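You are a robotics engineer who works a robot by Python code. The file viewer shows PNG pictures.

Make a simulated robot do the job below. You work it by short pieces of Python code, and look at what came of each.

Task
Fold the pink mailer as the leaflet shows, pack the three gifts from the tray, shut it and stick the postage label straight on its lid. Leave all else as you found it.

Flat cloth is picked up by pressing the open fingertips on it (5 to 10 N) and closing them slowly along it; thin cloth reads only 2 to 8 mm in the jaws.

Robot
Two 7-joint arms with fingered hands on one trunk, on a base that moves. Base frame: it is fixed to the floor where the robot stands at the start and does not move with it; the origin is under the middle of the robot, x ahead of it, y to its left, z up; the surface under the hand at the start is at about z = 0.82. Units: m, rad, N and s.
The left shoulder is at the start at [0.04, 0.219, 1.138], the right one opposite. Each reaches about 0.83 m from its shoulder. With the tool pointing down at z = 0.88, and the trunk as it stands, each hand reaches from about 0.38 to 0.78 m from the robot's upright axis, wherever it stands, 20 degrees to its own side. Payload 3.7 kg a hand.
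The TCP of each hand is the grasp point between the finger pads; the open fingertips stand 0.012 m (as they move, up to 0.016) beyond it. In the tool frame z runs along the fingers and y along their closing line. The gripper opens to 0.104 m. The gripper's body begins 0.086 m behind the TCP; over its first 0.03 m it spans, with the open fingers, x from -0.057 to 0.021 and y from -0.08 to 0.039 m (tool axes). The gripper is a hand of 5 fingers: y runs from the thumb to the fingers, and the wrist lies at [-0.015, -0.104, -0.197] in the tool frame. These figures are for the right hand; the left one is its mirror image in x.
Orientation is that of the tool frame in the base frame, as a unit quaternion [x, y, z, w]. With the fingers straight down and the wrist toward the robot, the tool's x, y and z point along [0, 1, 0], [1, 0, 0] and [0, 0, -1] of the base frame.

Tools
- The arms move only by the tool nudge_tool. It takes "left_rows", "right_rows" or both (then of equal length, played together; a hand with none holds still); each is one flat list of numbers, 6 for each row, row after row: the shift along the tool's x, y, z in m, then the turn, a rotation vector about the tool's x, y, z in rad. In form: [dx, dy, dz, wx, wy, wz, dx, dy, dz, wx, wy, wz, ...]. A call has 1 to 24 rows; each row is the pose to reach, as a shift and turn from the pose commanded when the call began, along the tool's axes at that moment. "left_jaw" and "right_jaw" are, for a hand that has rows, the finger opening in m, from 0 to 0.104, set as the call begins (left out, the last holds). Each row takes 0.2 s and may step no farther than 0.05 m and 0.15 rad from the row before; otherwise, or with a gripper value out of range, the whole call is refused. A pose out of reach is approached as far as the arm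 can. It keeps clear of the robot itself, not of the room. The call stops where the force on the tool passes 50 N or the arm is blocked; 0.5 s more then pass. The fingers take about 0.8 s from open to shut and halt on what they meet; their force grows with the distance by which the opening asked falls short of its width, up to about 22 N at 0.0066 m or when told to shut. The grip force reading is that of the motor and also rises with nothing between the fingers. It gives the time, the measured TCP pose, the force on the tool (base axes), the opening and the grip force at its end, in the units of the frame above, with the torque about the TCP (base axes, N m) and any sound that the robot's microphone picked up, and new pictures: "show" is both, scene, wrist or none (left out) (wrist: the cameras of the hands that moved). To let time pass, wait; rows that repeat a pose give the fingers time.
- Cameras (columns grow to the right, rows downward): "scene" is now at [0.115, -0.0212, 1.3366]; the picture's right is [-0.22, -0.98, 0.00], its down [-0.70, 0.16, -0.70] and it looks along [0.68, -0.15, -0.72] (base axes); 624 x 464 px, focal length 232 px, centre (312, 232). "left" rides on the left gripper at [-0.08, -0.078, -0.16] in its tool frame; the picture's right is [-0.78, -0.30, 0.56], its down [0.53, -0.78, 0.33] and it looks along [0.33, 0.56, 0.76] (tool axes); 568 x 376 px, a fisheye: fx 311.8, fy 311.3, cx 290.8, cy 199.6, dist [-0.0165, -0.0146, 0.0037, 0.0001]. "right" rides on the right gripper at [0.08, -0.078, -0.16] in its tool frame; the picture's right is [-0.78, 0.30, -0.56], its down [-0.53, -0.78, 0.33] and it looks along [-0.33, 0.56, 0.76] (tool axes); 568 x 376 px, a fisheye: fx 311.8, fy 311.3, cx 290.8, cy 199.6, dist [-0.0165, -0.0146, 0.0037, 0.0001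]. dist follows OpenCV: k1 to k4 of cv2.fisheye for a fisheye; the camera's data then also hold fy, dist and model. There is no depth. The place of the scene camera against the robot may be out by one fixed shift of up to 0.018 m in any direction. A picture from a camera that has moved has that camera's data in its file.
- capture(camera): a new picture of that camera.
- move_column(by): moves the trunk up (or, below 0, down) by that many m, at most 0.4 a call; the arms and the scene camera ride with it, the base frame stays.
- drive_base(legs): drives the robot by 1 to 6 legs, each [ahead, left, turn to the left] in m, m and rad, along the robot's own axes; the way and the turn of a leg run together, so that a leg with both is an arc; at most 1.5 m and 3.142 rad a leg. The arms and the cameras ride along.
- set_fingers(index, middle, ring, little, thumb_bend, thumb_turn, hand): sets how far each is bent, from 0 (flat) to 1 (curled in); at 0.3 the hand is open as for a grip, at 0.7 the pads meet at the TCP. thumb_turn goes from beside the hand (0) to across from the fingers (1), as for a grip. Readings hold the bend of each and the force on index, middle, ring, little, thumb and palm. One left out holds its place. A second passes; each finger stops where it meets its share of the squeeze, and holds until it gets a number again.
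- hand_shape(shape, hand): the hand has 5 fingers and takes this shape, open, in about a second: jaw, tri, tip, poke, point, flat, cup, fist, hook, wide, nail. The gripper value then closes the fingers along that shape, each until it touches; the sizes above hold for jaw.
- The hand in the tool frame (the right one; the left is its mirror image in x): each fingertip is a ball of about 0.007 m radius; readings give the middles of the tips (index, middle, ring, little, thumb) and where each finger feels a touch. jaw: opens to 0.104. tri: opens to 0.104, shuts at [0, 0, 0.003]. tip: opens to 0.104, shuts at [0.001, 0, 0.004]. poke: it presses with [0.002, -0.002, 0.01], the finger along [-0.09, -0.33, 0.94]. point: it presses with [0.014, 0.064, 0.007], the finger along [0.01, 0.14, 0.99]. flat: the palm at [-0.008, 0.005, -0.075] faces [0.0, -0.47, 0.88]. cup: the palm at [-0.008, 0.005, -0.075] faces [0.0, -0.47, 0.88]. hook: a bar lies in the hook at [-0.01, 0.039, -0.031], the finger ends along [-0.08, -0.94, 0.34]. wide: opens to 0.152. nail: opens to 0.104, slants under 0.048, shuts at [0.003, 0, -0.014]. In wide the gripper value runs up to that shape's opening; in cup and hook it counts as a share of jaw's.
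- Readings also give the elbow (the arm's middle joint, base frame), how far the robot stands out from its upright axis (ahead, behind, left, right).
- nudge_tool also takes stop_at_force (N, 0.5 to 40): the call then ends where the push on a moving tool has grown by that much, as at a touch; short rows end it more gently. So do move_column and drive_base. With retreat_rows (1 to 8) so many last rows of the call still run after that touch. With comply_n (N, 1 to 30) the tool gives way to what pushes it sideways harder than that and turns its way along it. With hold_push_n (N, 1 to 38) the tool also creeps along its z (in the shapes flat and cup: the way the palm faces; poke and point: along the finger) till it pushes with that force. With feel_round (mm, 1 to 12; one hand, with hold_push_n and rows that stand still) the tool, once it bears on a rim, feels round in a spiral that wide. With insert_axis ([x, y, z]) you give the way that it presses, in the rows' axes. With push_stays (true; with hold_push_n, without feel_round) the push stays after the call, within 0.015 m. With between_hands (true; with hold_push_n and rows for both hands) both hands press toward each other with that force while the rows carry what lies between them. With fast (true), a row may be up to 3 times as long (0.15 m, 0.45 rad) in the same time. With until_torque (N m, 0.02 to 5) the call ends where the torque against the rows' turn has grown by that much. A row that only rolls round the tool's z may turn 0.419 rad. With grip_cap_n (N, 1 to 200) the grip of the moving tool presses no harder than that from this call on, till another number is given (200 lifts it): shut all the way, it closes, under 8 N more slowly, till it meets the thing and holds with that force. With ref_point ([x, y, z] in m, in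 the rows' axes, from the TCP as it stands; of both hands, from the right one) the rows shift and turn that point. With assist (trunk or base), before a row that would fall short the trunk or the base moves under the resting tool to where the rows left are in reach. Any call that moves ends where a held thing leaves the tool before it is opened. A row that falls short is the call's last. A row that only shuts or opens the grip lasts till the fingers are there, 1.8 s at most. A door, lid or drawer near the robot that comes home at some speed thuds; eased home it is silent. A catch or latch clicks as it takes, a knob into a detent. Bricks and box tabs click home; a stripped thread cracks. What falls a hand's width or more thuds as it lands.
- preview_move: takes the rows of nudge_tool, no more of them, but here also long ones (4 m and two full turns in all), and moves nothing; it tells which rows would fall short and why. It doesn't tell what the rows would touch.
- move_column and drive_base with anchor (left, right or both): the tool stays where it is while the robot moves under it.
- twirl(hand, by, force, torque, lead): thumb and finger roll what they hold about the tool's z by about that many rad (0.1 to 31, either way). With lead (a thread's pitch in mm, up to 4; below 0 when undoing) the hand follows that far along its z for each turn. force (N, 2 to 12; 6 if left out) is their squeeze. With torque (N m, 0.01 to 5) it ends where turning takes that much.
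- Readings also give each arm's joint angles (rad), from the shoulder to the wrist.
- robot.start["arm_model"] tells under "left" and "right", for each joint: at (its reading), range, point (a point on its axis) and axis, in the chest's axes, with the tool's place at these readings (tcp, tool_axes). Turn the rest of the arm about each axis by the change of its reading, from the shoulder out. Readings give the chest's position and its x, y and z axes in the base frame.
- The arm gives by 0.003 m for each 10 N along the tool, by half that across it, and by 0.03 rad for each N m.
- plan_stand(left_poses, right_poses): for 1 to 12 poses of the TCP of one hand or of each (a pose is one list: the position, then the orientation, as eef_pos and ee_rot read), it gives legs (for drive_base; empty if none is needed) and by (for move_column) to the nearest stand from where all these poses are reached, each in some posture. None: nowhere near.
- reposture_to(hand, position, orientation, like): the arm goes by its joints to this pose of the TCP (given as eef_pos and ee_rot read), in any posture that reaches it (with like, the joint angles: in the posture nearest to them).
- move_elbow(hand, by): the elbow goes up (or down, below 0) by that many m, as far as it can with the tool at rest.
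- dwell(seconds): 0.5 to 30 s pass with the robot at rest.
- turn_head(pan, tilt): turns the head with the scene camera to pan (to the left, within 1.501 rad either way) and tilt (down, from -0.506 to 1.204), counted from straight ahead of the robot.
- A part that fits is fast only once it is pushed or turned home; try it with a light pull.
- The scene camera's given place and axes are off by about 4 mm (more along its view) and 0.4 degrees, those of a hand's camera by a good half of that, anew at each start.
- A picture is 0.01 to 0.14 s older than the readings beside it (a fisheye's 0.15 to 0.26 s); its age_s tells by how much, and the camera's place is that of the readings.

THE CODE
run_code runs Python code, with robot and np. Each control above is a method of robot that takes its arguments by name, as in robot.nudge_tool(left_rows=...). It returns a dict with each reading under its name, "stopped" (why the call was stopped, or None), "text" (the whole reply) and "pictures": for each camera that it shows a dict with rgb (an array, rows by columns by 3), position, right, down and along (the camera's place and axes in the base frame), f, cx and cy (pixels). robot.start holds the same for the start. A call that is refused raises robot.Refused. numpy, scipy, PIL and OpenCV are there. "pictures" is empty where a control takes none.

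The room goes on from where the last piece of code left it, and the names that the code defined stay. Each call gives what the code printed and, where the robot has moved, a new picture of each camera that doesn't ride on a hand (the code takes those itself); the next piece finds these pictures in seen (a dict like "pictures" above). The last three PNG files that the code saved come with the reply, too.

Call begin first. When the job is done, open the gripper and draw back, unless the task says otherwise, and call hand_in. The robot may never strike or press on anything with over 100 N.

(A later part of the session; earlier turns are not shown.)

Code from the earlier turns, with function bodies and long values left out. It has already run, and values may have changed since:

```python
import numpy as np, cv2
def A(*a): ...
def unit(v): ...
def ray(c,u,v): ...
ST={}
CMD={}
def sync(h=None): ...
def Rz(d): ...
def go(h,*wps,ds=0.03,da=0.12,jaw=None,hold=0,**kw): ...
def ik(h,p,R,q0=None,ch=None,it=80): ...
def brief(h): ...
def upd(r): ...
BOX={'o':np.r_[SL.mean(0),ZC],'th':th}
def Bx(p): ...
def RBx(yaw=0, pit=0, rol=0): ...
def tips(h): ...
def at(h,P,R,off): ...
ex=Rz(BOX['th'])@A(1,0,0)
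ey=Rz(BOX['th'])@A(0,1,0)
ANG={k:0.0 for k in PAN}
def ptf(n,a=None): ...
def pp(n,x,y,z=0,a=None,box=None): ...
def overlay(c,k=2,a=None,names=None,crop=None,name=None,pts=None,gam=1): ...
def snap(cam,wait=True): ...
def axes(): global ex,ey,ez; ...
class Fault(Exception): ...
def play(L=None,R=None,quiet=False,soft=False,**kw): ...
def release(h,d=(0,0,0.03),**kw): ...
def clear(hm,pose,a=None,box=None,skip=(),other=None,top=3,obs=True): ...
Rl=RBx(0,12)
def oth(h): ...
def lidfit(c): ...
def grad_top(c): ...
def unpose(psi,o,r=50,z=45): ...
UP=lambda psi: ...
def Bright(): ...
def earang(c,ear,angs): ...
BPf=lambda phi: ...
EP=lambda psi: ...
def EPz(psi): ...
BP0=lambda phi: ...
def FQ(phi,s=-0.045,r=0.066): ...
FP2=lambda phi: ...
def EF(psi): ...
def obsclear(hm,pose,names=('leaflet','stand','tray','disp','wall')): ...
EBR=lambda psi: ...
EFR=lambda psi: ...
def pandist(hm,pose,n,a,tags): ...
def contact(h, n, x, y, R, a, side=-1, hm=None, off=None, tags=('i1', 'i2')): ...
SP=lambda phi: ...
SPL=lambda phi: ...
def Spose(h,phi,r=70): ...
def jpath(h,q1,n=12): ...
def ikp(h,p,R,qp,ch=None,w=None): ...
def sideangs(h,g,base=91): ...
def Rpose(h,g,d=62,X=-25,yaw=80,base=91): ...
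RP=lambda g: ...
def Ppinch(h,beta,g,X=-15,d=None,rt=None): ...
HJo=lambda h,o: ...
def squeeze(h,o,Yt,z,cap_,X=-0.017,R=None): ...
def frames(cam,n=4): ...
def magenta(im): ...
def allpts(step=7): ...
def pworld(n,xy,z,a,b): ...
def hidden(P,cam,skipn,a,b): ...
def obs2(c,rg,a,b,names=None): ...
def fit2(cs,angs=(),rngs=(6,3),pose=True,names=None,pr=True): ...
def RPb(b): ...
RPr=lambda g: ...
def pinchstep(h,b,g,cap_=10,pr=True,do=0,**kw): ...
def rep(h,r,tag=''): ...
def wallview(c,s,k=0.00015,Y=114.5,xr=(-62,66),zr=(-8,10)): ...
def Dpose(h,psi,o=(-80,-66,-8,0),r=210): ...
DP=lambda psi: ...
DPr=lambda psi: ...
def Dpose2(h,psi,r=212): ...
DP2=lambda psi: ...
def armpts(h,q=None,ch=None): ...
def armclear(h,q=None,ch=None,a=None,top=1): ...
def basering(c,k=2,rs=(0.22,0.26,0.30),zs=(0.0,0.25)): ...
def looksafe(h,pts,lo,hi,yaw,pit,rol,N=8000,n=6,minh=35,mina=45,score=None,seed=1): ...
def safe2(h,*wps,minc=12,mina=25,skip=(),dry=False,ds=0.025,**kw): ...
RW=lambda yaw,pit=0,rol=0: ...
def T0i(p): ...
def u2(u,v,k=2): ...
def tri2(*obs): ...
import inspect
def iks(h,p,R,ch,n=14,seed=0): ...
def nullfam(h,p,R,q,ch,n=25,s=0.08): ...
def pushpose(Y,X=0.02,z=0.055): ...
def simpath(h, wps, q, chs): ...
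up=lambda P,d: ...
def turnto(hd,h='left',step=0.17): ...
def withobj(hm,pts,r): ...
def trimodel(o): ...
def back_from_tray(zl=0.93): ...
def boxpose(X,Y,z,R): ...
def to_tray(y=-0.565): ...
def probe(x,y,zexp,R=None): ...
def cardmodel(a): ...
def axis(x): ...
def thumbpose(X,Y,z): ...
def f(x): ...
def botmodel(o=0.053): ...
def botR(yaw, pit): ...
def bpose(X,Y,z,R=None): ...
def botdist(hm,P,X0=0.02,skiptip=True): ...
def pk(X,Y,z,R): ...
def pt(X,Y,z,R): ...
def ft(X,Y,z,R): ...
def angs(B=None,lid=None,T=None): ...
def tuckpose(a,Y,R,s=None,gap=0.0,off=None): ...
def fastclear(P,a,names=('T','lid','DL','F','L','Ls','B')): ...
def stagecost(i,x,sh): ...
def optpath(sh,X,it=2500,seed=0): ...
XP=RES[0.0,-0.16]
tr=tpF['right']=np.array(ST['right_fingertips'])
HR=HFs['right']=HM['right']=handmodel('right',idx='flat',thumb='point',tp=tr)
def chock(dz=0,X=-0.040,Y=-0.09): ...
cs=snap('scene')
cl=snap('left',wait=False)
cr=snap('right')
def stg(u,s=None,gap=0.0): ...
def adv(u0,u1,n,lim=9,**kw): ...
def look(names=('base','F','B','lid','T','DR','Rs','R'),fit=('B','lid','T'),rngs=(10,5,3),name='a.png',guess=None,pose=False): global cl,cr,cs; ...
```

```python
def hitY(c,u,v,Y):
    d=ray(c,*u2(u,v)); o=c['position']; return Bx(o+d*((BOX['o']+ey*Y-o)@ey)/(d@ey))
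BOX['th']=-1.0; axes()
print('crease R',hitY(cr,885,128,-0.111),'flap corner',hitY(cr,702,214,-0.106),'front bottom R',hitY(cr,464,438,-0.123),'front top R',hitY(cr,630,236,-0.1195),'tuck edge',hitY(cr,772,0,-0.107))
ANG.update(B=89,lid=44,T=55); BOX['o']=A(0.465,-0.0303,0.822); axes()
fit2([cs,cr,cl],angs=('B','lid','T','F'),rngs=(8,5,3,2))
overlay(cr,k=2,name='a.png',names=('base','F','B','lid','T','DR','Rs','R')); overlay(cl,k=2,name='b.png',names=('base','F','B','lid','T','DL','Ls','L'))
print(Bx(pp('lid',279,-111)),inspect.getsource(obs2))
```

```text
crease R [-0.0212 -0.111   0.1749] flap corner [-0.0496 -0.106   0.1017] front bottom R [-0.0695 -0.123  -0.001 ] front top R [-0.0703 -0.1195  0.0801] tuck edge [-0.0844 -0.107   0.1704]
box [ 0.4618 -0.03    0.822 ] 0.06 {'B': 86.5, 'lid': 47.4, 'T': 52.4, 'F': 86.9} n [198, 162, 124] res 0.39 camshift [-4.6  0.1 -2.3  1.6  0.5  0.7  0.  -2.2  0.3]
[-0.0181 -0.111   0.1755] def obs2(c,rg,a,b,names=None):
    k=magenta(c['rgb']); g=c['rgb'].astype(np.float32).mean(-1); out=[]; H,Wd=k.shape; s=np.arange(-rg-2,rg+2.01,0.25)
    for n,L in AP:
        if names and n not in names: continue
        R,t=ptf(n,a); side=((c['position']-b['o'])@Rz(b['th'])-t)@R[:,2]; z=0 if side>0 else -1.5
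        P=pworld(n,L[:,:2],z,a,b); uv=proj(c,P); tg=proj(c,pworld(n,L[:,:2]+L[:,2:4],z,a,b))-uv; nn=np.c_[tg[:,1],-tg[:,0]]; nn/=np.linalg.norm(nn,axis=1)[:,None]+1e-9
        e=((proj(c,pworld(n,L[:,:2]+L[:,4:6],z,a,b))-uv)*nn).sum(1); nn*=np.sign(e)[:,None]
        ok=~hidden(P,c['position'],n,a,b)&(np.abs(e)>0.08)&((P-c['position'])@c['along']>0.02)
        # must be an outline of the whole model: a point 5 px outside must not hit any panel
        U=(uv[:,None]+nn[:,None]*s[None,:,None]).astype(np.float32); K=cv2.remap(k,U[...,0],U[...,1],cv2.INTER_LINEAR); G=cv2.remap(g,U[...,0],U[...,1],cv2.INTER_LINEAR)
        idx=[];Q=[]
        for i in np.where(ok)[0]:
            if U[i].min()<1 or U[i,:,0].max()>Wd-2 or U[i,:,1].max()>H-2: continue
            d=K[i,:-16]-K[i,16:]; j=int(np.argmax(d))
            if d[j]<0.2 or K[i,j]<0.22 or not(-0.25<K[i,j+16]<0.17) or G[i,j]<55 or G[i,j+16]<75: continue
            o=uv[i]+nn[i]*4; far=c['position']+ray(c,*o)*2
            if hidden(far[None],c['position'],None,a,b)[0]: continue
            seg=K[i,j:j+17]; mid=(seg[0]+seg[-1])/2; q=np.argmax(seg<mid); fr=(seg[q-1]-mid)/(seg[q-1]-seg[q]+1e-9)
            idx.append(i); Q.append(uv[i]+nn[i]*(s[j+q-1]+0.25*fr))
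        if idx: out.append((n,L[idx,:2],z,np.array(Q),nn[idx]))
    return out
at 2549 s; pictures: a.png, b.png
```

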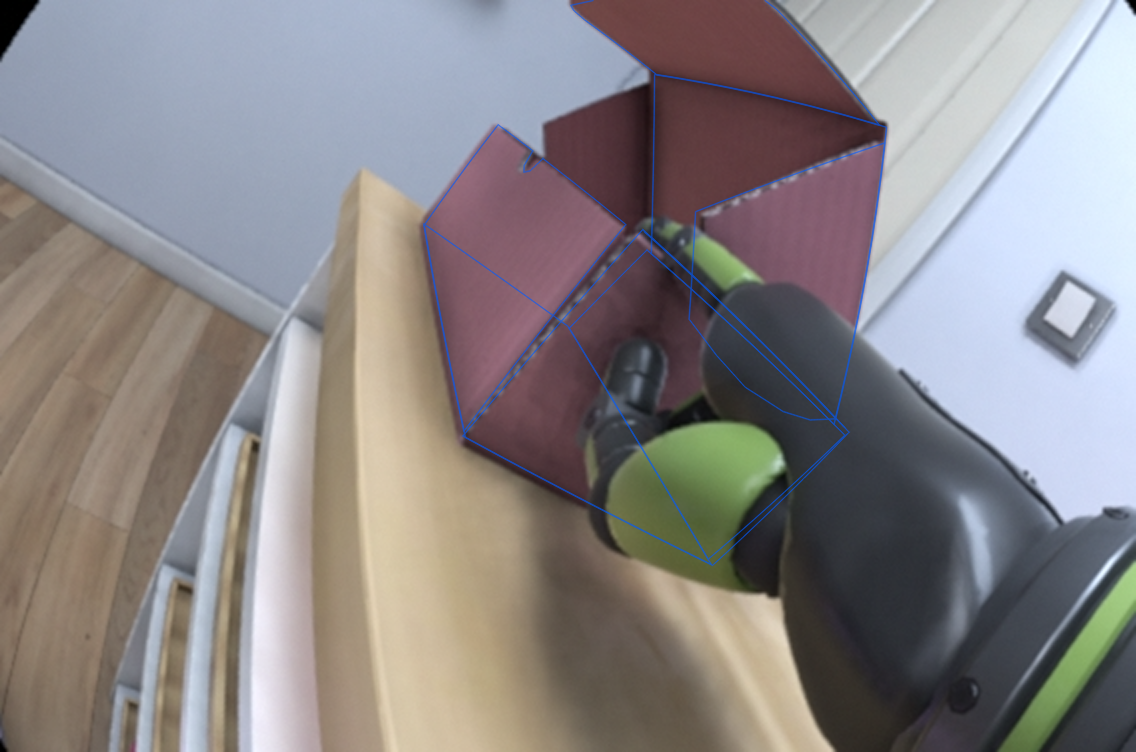

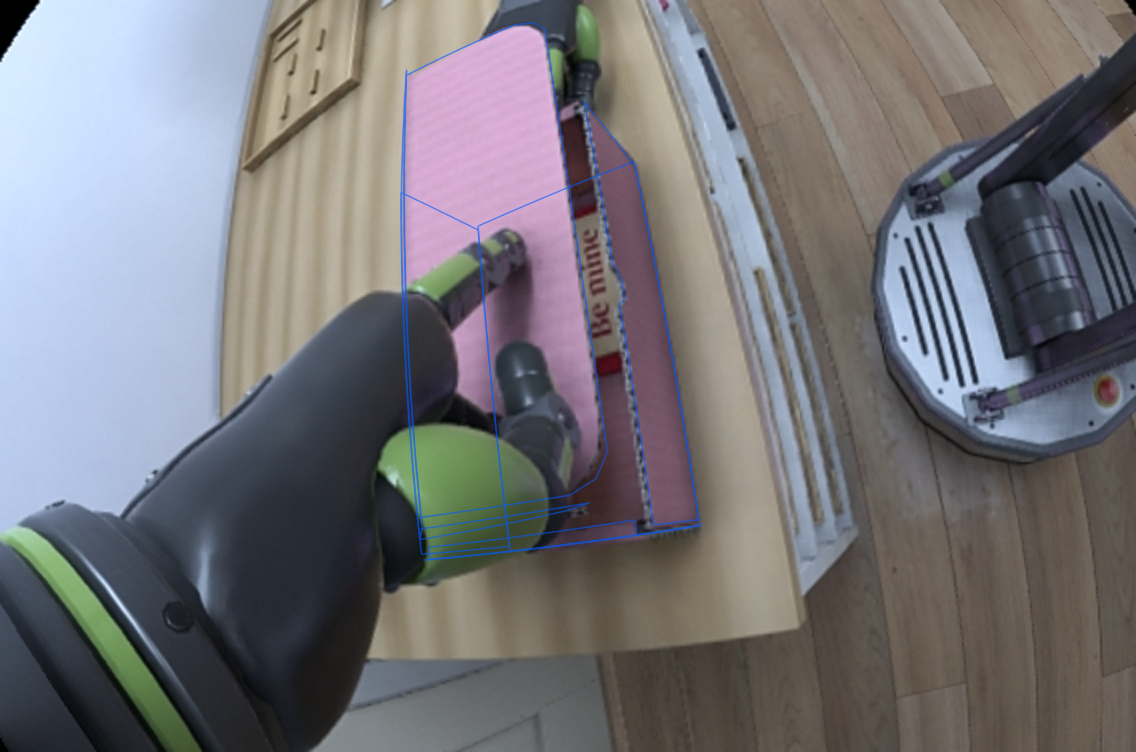

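```python
def xT(T): return np.array([np.interp(T,[35,55,75,95,113],XP[5:,k]) for k in range(4)])
def curs():
    R,t=ptf('T'); v=(Bx(tips('left')[0])-t)@R; return v[0]*1000-279,v[2]*1000
def tuckto(T,s,lim=8,n=None):
    a0=dict(ANG); s0=curs()[0]; T0_=a0['T']; n=n or max(3,int(abs(T-T0_)/2.5)); P=[]
    pc,Rc_=CMD['left']; x=xT(T0_); d0=pc-tuckpose(a0,x[3],RBx(*x[:3]),s=s0)[0]
    for t in np.linspace(0,1,n+1)[1:]:
        a=dict(a0); a['T']=T0_+(T-T0_)*t; x=xT(a['T']); p,R=tuckpose(a,x[3],RBx(*x[:3]),s=s0+(s-s0)*t); P.append((p+d0*(1-t),R))
    r=play(L=P+[P[-1]]*3,quiet=True,soft=True); F=np.array(ST['left_mean force'])@Rz(BOX['th'])
    print('T',T,'F',np.round(F,2),'|F| %.2f'%np.linalg.norm(F),'R',np.round(np.array(ST['right_contact_force'])@Rz(BOX['th']),1),ST['right_finger forces'][0],r['stopped'])
    ANG['T']=T
    if np.linalg.norm(F)>lim or r['stopped']: raise Fault('force')
print(curs())
for T,s in((68,52),(84,55)):
    tuckto(T,s); look(rngs=(6,4,2),pose=True); print(curs())
```

```text
(np.float64(45.836208326411565), np.float64(-10.227376761373982))
T 68 F [-0.46  1.19  3.15] |F| 3.40 R [-2.7  1.3  7.2] 16.5 None
box [ 0.4657 -0.0309  0.822 ] 0.06 {'B': 85.3, 'lid': 48.3, 'T': 58.5} n [231, 164, 156] res 0.45 camshift [-0.1  0.  -5.   0.1  0.9  2.4 -0.  -2.4  1.5]
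(np.float64(53.618248199502034), np.float64(-6.819480818296337))
T 84 F [-2.5  -1.54  2.6 ] |F| 3.92 R [-1.4 -0.4 11.6] 15.6 None
box [ 0.4669 -0.0307  0.822 ] 0.12 {'B': 85.4, 'lid': 47.0, 'T': 78.8} n [227, 122, 175] res 0.43 camshift [ 0.3  0.1 -4.2  0.   0.3  3.3 -0.3 -0.7  2.1]
(np.float64(57.88725850495331), np.float64(-4.976090817616742))
at 2555 s; pictures: scene, a.png, b.png
```

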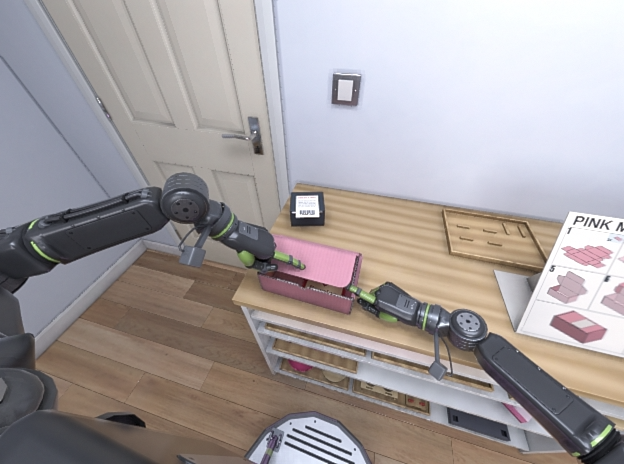

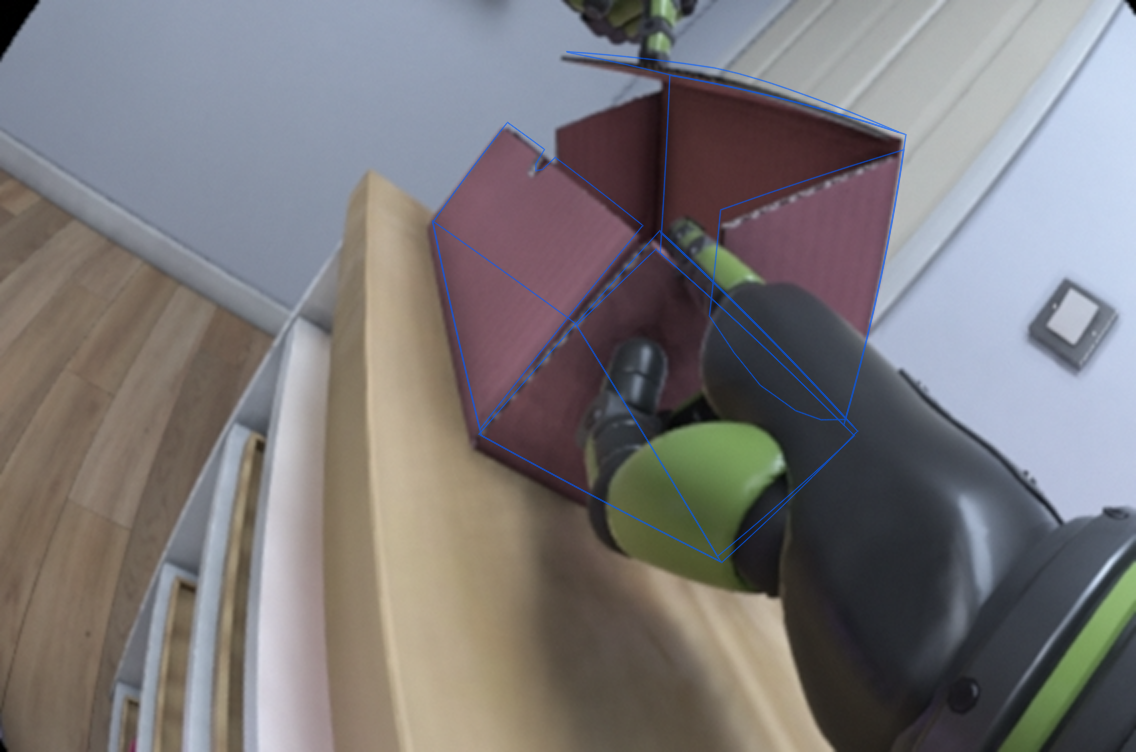

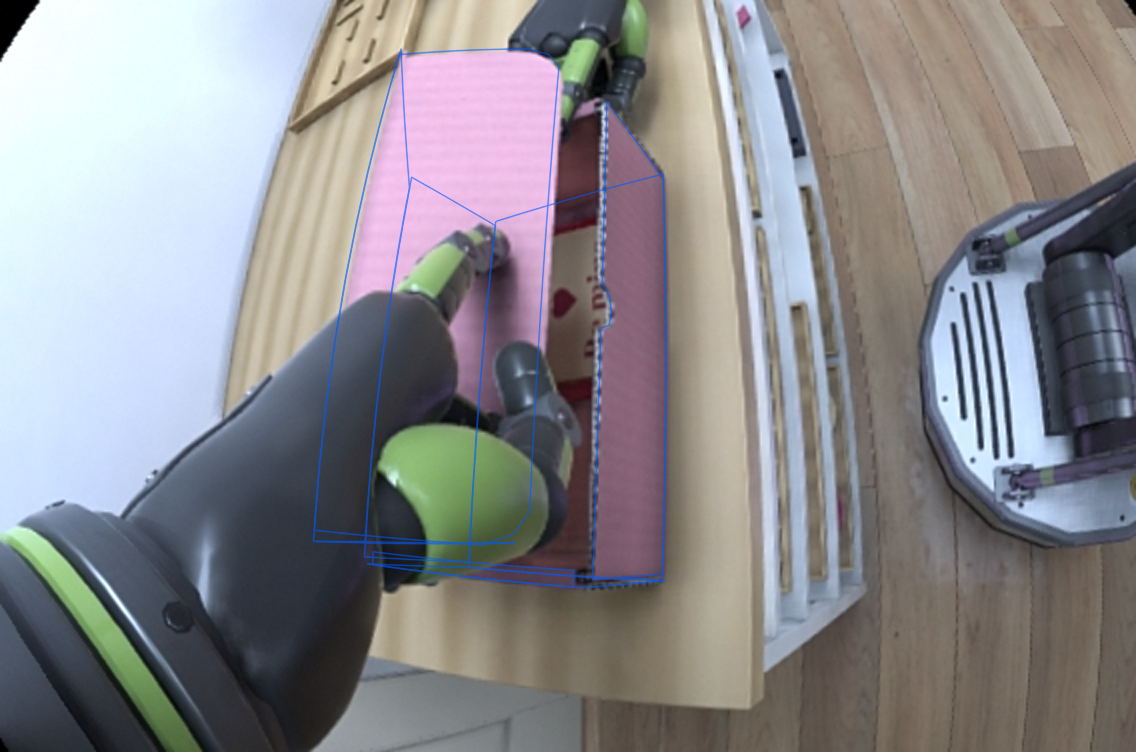

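```python
for T,s in((94,57),(104,58)):
    tuckto(T,s); look(rngs=(6,4,2),pose=True); print(curs())
```

```text
T 94 F [-2.72 -0.13  2.2 ] |F| 3.50 R [-3.7  0.8 11.2] 12.4 None
box [ 0.468  -0.0293  0.822 ] 0.15 {'B': 85.0, 'lid': 47.2, 'T': 91.1} n [229, 62, 141] res 0.39 camshift [ 0.5  0.8 -2.6 -0.6  0.   5.   0.  -1.6  3.3]
(np.float64(55.54782424685311), np.float64(-8.85745314538153))
T 104 F [-2.14 -0.42  2.44] |F| 3.27 R [-0.3  1.8  8.7] 9.4 None
box [ 0.4659 -0.0296  0.822 ] 0.17 {'B': 85.5, 'lid': 47.2, 'T': 105.3} n [227, 211, 134] res 0.48 camshift [-0.2  1.2 -5.5  0.7 -0.   0.2 -0.2 -1.2  2.7]
(np.float64(58.33209600013072), np.float64(-9.881111112250977))
at 2561 s; pictures: scene, a.png, b.png
```

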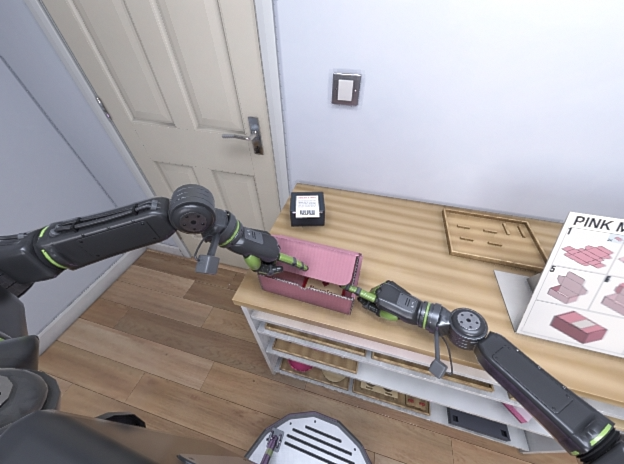

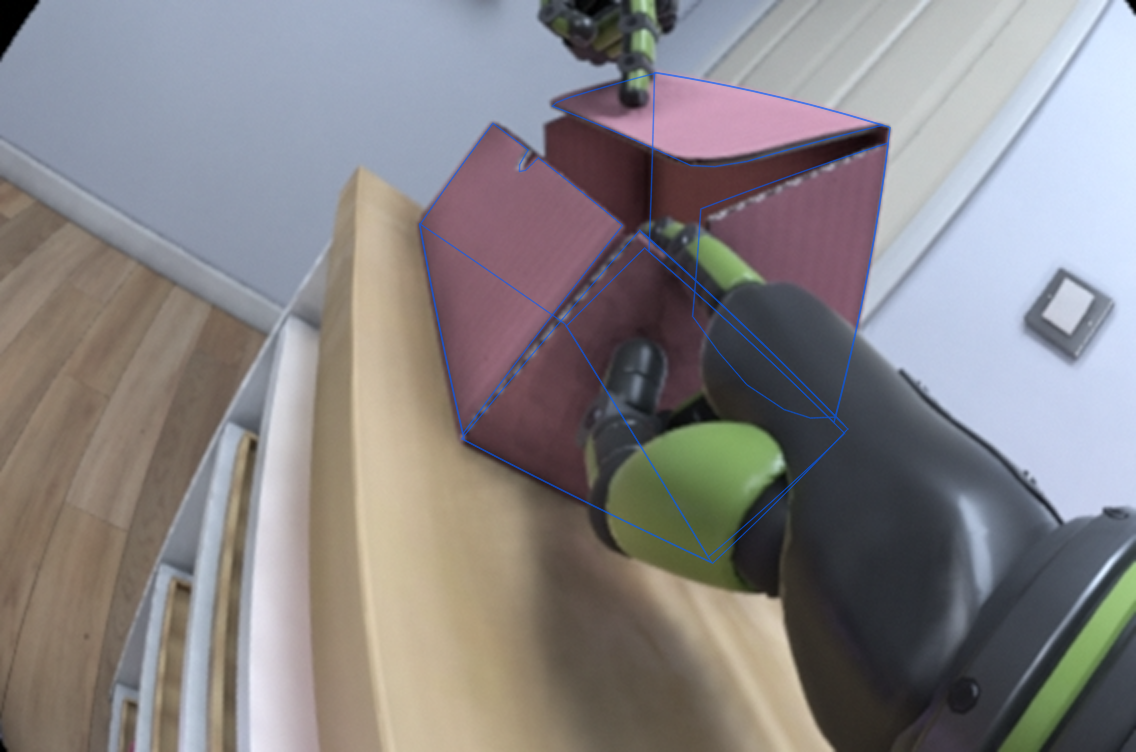

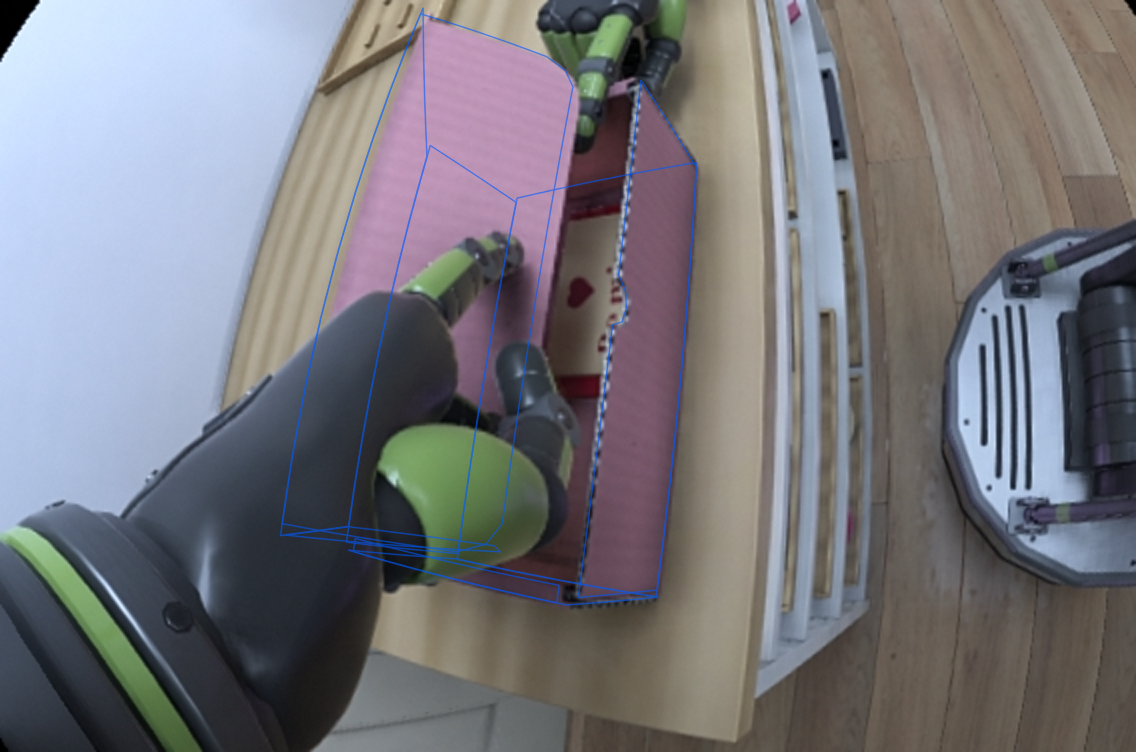

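```python
def lidpose(a,gap=0.0,x=262,Y=-84,R=None):
    R=Rl if R is None else R; P=pp('lid',x,Y,-0.75,a); nr=unit(pp('lid',x,Y,-10,a)-pp('lid',x,Y,0,a))
    return at(None,P+nr*(0.0073+0.00075+gap),R,tr[0])
best=[]; q=np.array(ST['right_joint angles'])
for yaw in(80,90,100,110):
  for pit in(0,10,20):
    for rol in(-20,-10,0,10):
        R=RBx(yaw,pit,rol); w=(99,); wi=99; ok=True; qq=q
        for l in(47,60,75,93):
            a=angs(86,l,100); P=lidpose(a,R=R); w=min(w,clear(HR,P,a,top=1,skip=[('i','*')])[0])
            C,r,t=HR; m=np.char.startswith(t,'i')&(np.linalg.norm(C-tr[0],axis=1)>0.009); wi=min(wi,pandist((C[m],r[m],t[m]),P,'lid',a,('i',))*1000)
            qq,e=ik('right',*P,qq); ok&=e<1e-3 and qq[3]>0.6
        if ok: best.append((round(min(w[0],wi*4),1),w,round(wi,1),yaw,pit,rol,np.round(qq,1)))
best.sort(key=lambda b:-b[0]); print(*best[:8],sep='\n')
```

```text
(16.9, (16.9, 't3', 'R'), 4.3, 90, 0, -20, array([ 1.3,  0.7, -1.6,  1.9,  1.3, -0.7, -0.5]))
(16.9, (16.9, 't3', 'R'), 5.3, 90, 0, -10, array([ 1.3,  0.7, -1.6,  1.8,  1.5, -0.8, -0.6]))
(16.8, (16.8, 't3', 'R'), 6.2, 90, 0, 0, array([ 1.3,  0.7, -1.6,  1.7,  1.7, -0.9, -0.7]))
(16.5, (16.5, 't3', 'R'), 6.9, 90, 0, 10, array([ 1.3,  0.6, -1.5,  1.5,  1.9, -1.1, -0.8]))
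(16.4, (16.4, 't3', 'R'), 4.8, 80, 0, 0, array([ 1.3,  0.7, -1.6,  1.8,  1.6, -0.8, -0.4]))
(16.4, (16.4, 't3', 'R'), 5.7, 100, 0, -20, array([ 1.3,  0.7, -1.5,  1.8,  1.5, -0.8, -0.9]))
(16.3, (16.3, 't3', 'R'), 5.5, 80, 0, 10, array([ 1.3,  0.7, -1.6,  1.7,  1.8, -0.9, -0.5]))
(16.2, (16.2, 't3', 'R'), 6.7, 100, 0, -10, array([ 1.3,  0.6, -1.5,  1.7,  1.7, -0.9, -0.9]))
at 2561 s; pictures: none, as the robot has not moved
```

```python
Rl=RBx(90,4,0)
r=release('right',d=(0,0,0.0025)); print(brief('right'),brief('left'))
r=go('right',CMD['right'][0]-ey*0.045-ex*0.004+A(0,0,0.002),ds=0.003,soft=True); sync('right')
upd(robot.set_fingers(index=0.0,hand='right')); print(ST['right_fingertips'][0],tr[0]); sync('right')
look(rngs=(6,4,2),pose=True); print(curs(),brief('left'))
```

```text
R p=[ 0.4264 -0.1828  0.8287] err=[0. 0. 0.] ang=0.000 F=[0.7, 0.9, 7.7] T=[0.18, 0.09, -0.05] open=0.0458 ff=[7.3, 0.1, 0.0, 0.1, 0.0, 0.0] L p=[0.3695 0.0581 0.9436] err=[-0.5  0.2 -0.6] ang=0.011 F=[-2.0, -0.7, 1.7] T=[-0.18, -0.13, -0.11] open=0.0456 ff=[2.5, 0.1, 0.0, 0.0, 0.0, 0.1]
R p=[ 0.4228 -0.2281  0.8286] err=[ 0.3 -0.3 -2.1] ang=0.011 F=[0.6, 0.6, 0.6] T=[-0.01, 0.02, -0.02] open=0.0446 ff=[0.1, 0.0, 0.1, 0.1, 0.0, 0.0]
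  >> ['left: [[-0.0041, 0.1059, -0.0271], -, -, -, -]']
[0.0106, 0.096, -0.0251] [ 0.0127  0.0967 -0.0255]
box [ 0.468 -0.029  0.822] -0.06 {'B': 85.8, 'lid': 39.8, 'T': 109.0} n [190, 208, 173] res 0.51 camshift [-1.6 -0.   0.1  2.8  2.7  0.5 -0.  -2.1  0.2]
(np.float64(77.90315728368728), np.float64(-13.744926797544954)) L p=[0.3718 0.0576 0.9434] err=[ 1.8 -0.3 -0.8] ang=0.005 F=[-0.7, -0.6, 0.5] T=[-0.08, -0.07, -0.09] open=0.0437 ff=[1.2, 0.1, 0.0, 0.0, 0.0, 0.0] meanF=[-0.9, 0.3, 1.31]
at 2568 s; pictures: scene, a.png, b.png
```

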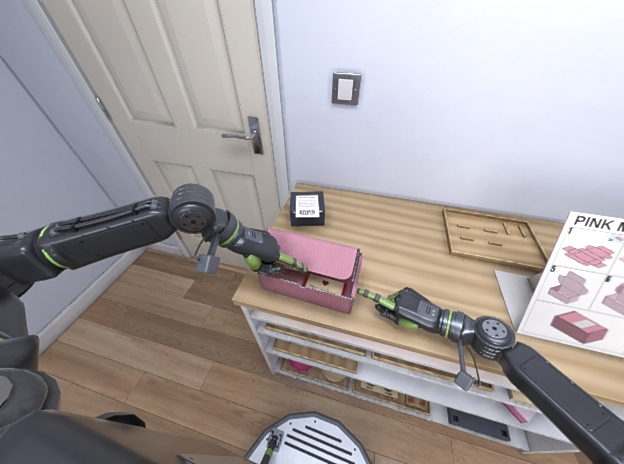

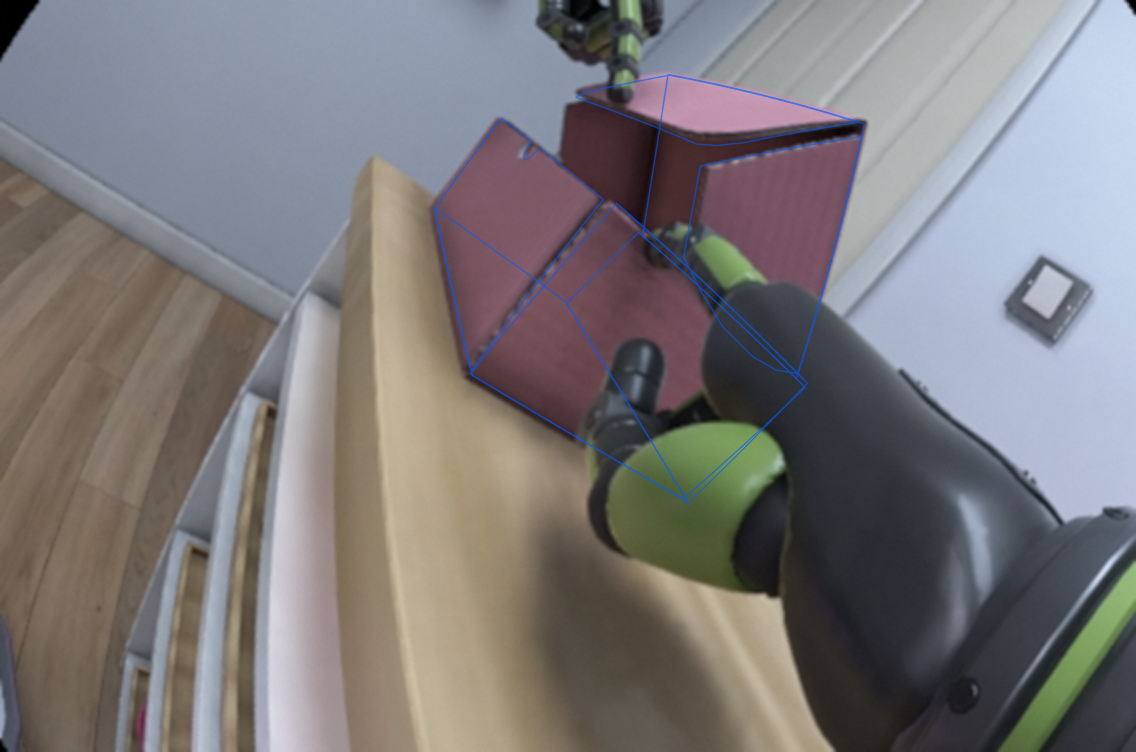

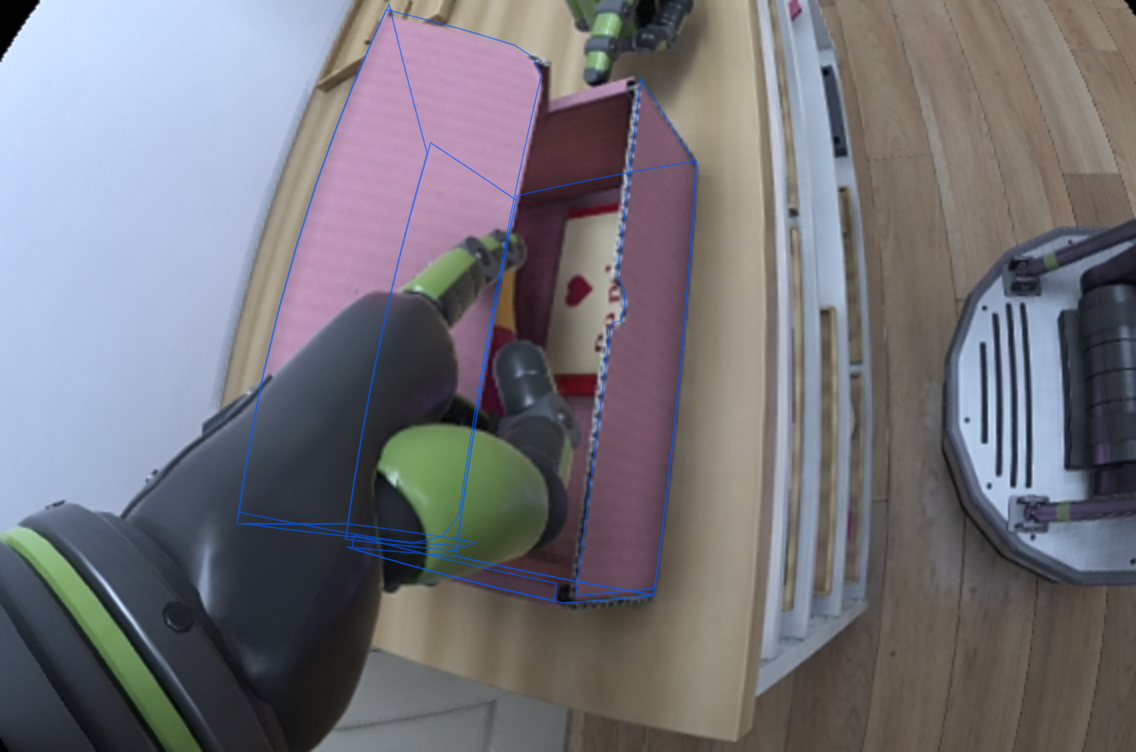

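```python
ANG['T']=105.5
Pl=lidpose(ANG,gap=0.014)
Wa=(CMD['right'][0]+A(0,-0.015,0.04),RBx(83,30,-2)); Wb=(Pl[0]-ey*0.06,Rl)
safe2('right',Wa,Wb,Pl,minc=4,ds=0.03)
look(rngs=(8,5,3),pose=True); print(curs(),brief('left'),ST['right_fingertips'][0])
```

```text
ok hand (9.9, 'i2', 'R') arm planned (76.5, 'fore', 'table') now (188.0, 'fore', 'leaflet')
box [ 0.4675 -0.0292  0.822 ] -0.17 {'B': 86.0, 'lid': 31.4, 'T': 91.9} n [209, 208, 153] res 0.53 camshift [-2.1 -0.  -1.   0.4  1.8  0.5  0.1 -1.3  3.5]
(np.float64(87.11857054185396), np.float64(23.964597232660765)) L p=[0.3712 0.058  0.9426] err=[ 1.2  0.1 -1.6] ang=0.002 F=[-0.7, -0.1, 0.3] T=[0.01, -0.01, -0.05] open=0.0449 ff=[0.6, 0.1, 0.3, 0.0, 0.1, 0.0] meanF=[-0.46, -0.18, 0.17] [0.0106, 0.096, -0.0251]
at 2573 s; pictures: scene, a.png, b.png
```

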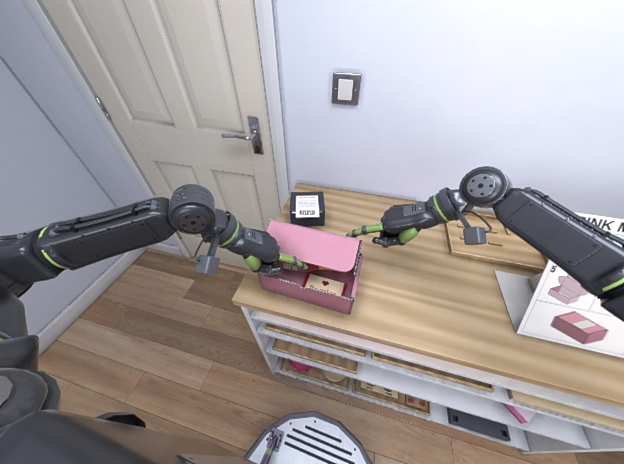

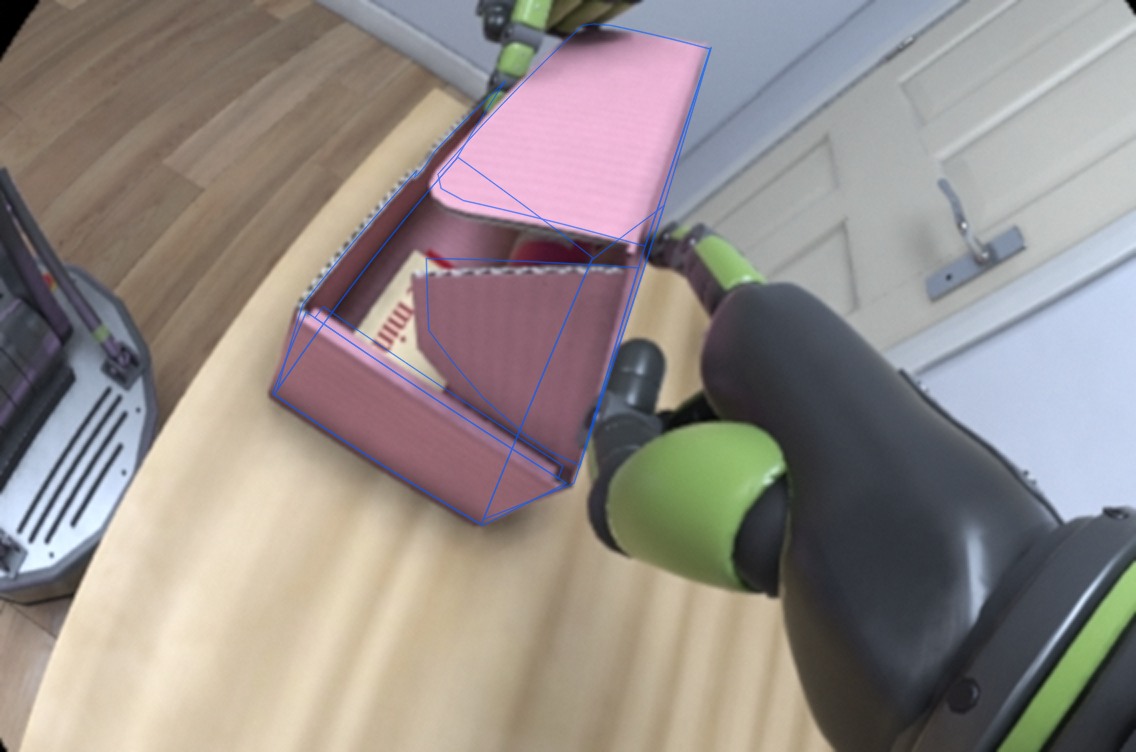

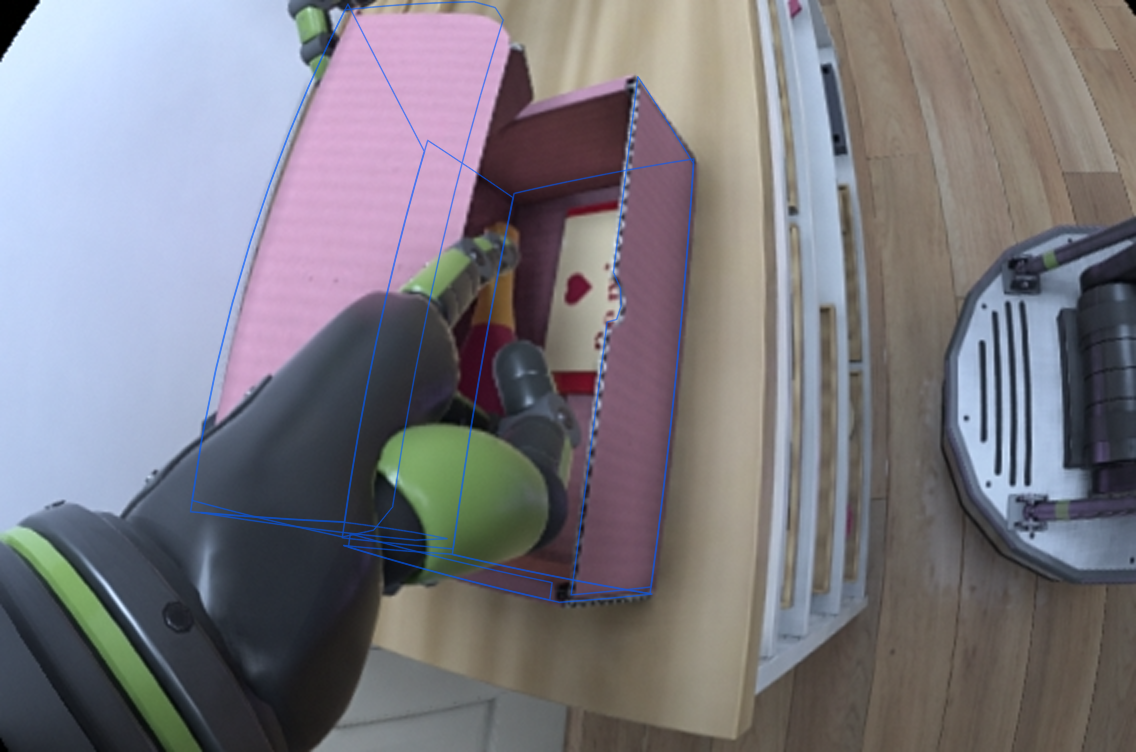

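```python
sync('left'); go('left',CMD['left'][0]-ex*0.055+ey*0.01,ds=0.004,quiet=True,soft=True)
look(rngs=(14,8,4,2),pose=True,guess=angs(86,32,82)); print(curs(),brief('left'),brief('right'))
```

```text
box [ 0.4685 -0.0295  0.822 ] -0.08 {'B': 86.2, 'lid': 33.2, 'T': 79.2} n [199, 175, 87] res 0.38 camshift [-1.8  0.1 -0.1  0.3  0.5  1.8  0.1 -2.2  3.3]
(np.float64(129.47107107357868), np.float64(21.667781199117925)) L p=[0.3171 0.0684 0.9435] err=[0.9 0.2 0.9] ang=0.002 F=[0.1, 0.5, -0.3] T=[-0.01, 0.0, 0.02] open=0.0458 ff=[0.0, 0.0, 0.1, 0.0, 0.0, 0.0] meanF=[-0.08, 0.07, 0.31] R p=[ 0.5087 -0.2075  0.9757] err=[ 1.5  0.4 -0.3] ang=0.001 F=[-0.3, -0.6, -0.1] T=[-0.01, 0.01, 0.0] open=0.0477 ff=[0.1, 0.0, 0.0, 0.0, 0.0, 0.0] meanF=[-0.12, -0.08, 0.01]
at 2578 s; pictures: scene, a.png, b.png
```

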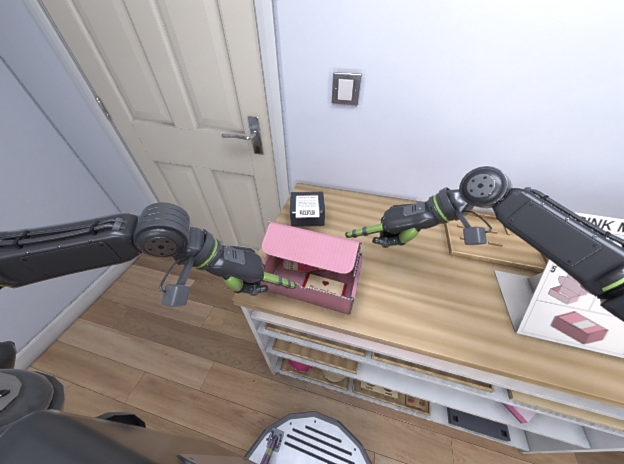

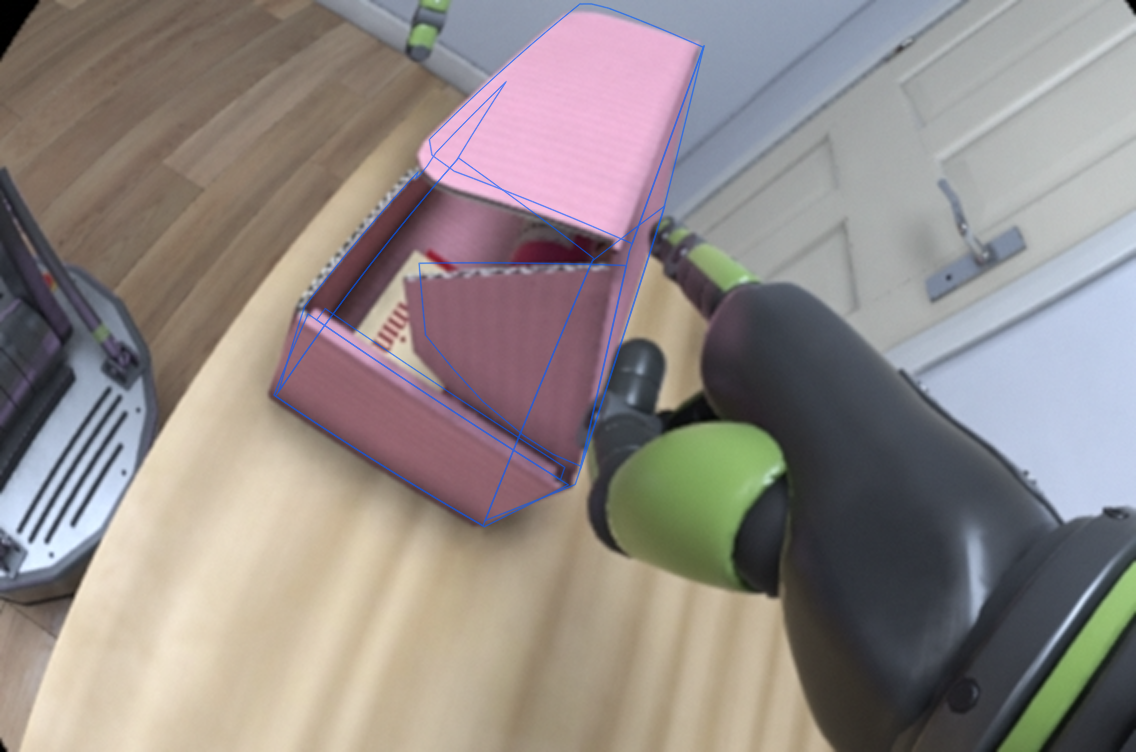

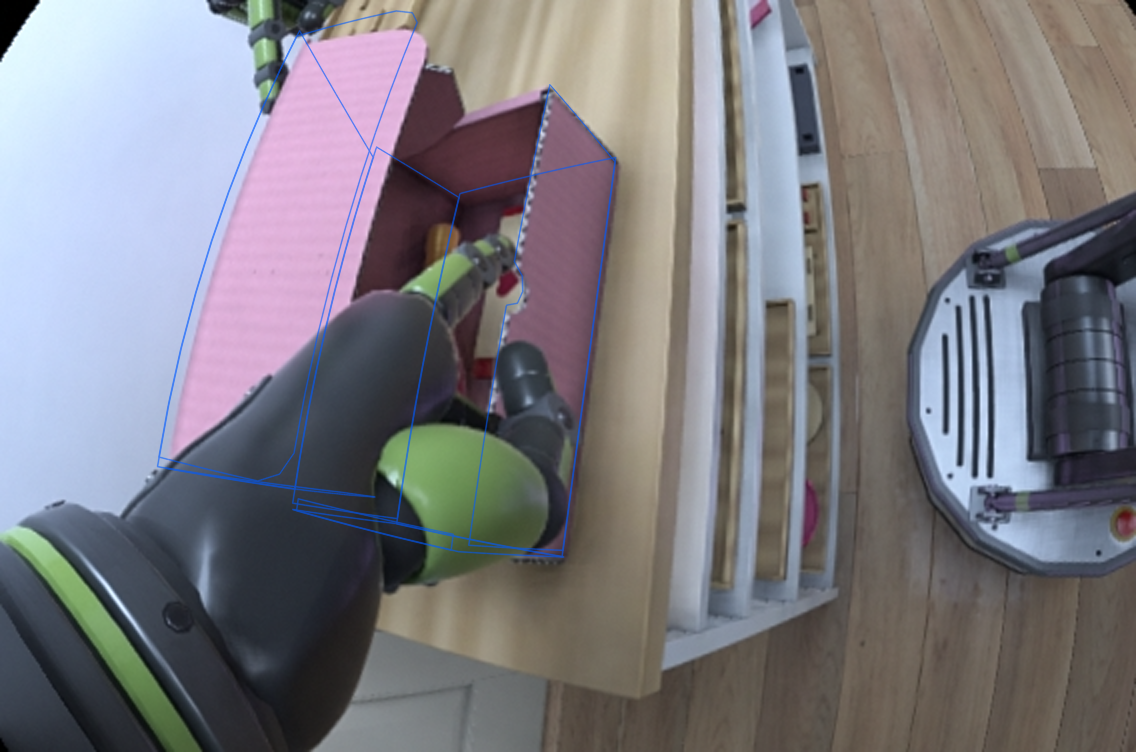

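```python
print('crease',hitY(cr,616,250,-0.111),'tuck edge',hitY(cr,470,197,-0.107),'hinge',hitY(cr,572,480,-0.111))
ANG.update(B=87,lid=34.5,T=81); fit2([cs,cr,cl],angs=('B','lid','T'),rngs=(5,3,2))
print(Bx(pp('lid',279,-111)),Bx(pp('T',335,-107)))
def alpha(): return 180-ANG['B']-ANG['lid']
def lidto(al,n=None,lim=6,extraL=None):
    a0=dict(ANG); l0=a0['lid']; l1=180-a0['B']-al; n=n or max(3,int(abs(l1-l0)/1.5))
    P=[lidpose(angs(None,l,None)) for l in np.linspace(l0,l1,n+1)[1:]]
    r=play(R=P+[P[-1]]*3,quiet=True,soft=True); F=np.array(ST['right_mean force'])@Rz(BOX['th']); ANG['lid']=l1
    print('alpha',al,'FR',np.round(F,2),ST['right_finger forces'][0],'FL',ST['left_finger forces'][0],r['stopped'])
    if np.linalg.norm(F)>lim: raise Fault('force')
tr=np.array(ST['right_fingertips']); 
lidto(51); lidto(43)
look(rngs=(6,4,2),pose=True); print(alpha(),Bx(pp('lid',279,-111)),Bx(pp('T',355,0)))
```

```text
crease [ 0.0056 -0.111   0.192 ] tuck edge [-0.04   -0.107   0.1705] hinge [ 0.076  -0.111   0.0704]
box [ 0.4684 -0.0295  0.822 ] -0.17 {'B': 85.8, 'lid': 33.9, 'T': 80.5} n [200, 188, 93] res 0.47 camshift [-1.9  0.  -0.2  1.5  1.3  0.7  0.  -2.2  3.7]
[ 0.0086 -0.111   0.1947] [-0.044  -0.107   0.1753]
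alpha 51 FR [ 0.13 -0.5   0.02] 0.4 FL 0.0 None
alpha 43 FR [0.66 0.41 0.75] 1.5 FL 0.0 None
box [ 0.4681 -0.03    0.822 ] -0.2 {'B': 88.5, 'lid': 46.0, 'T': 82.5} n [175, 170, 104] res 0.36 camshift [-2.   0.1 -1.2  1.8  0.4  1.   0.  -3.   3. ]
45.494160376062744 [-0.022  -0.111   0.1747] [-0.0827 -0.      0.1289]
at 2583 s; pictures: scene, a.png, b.png
```

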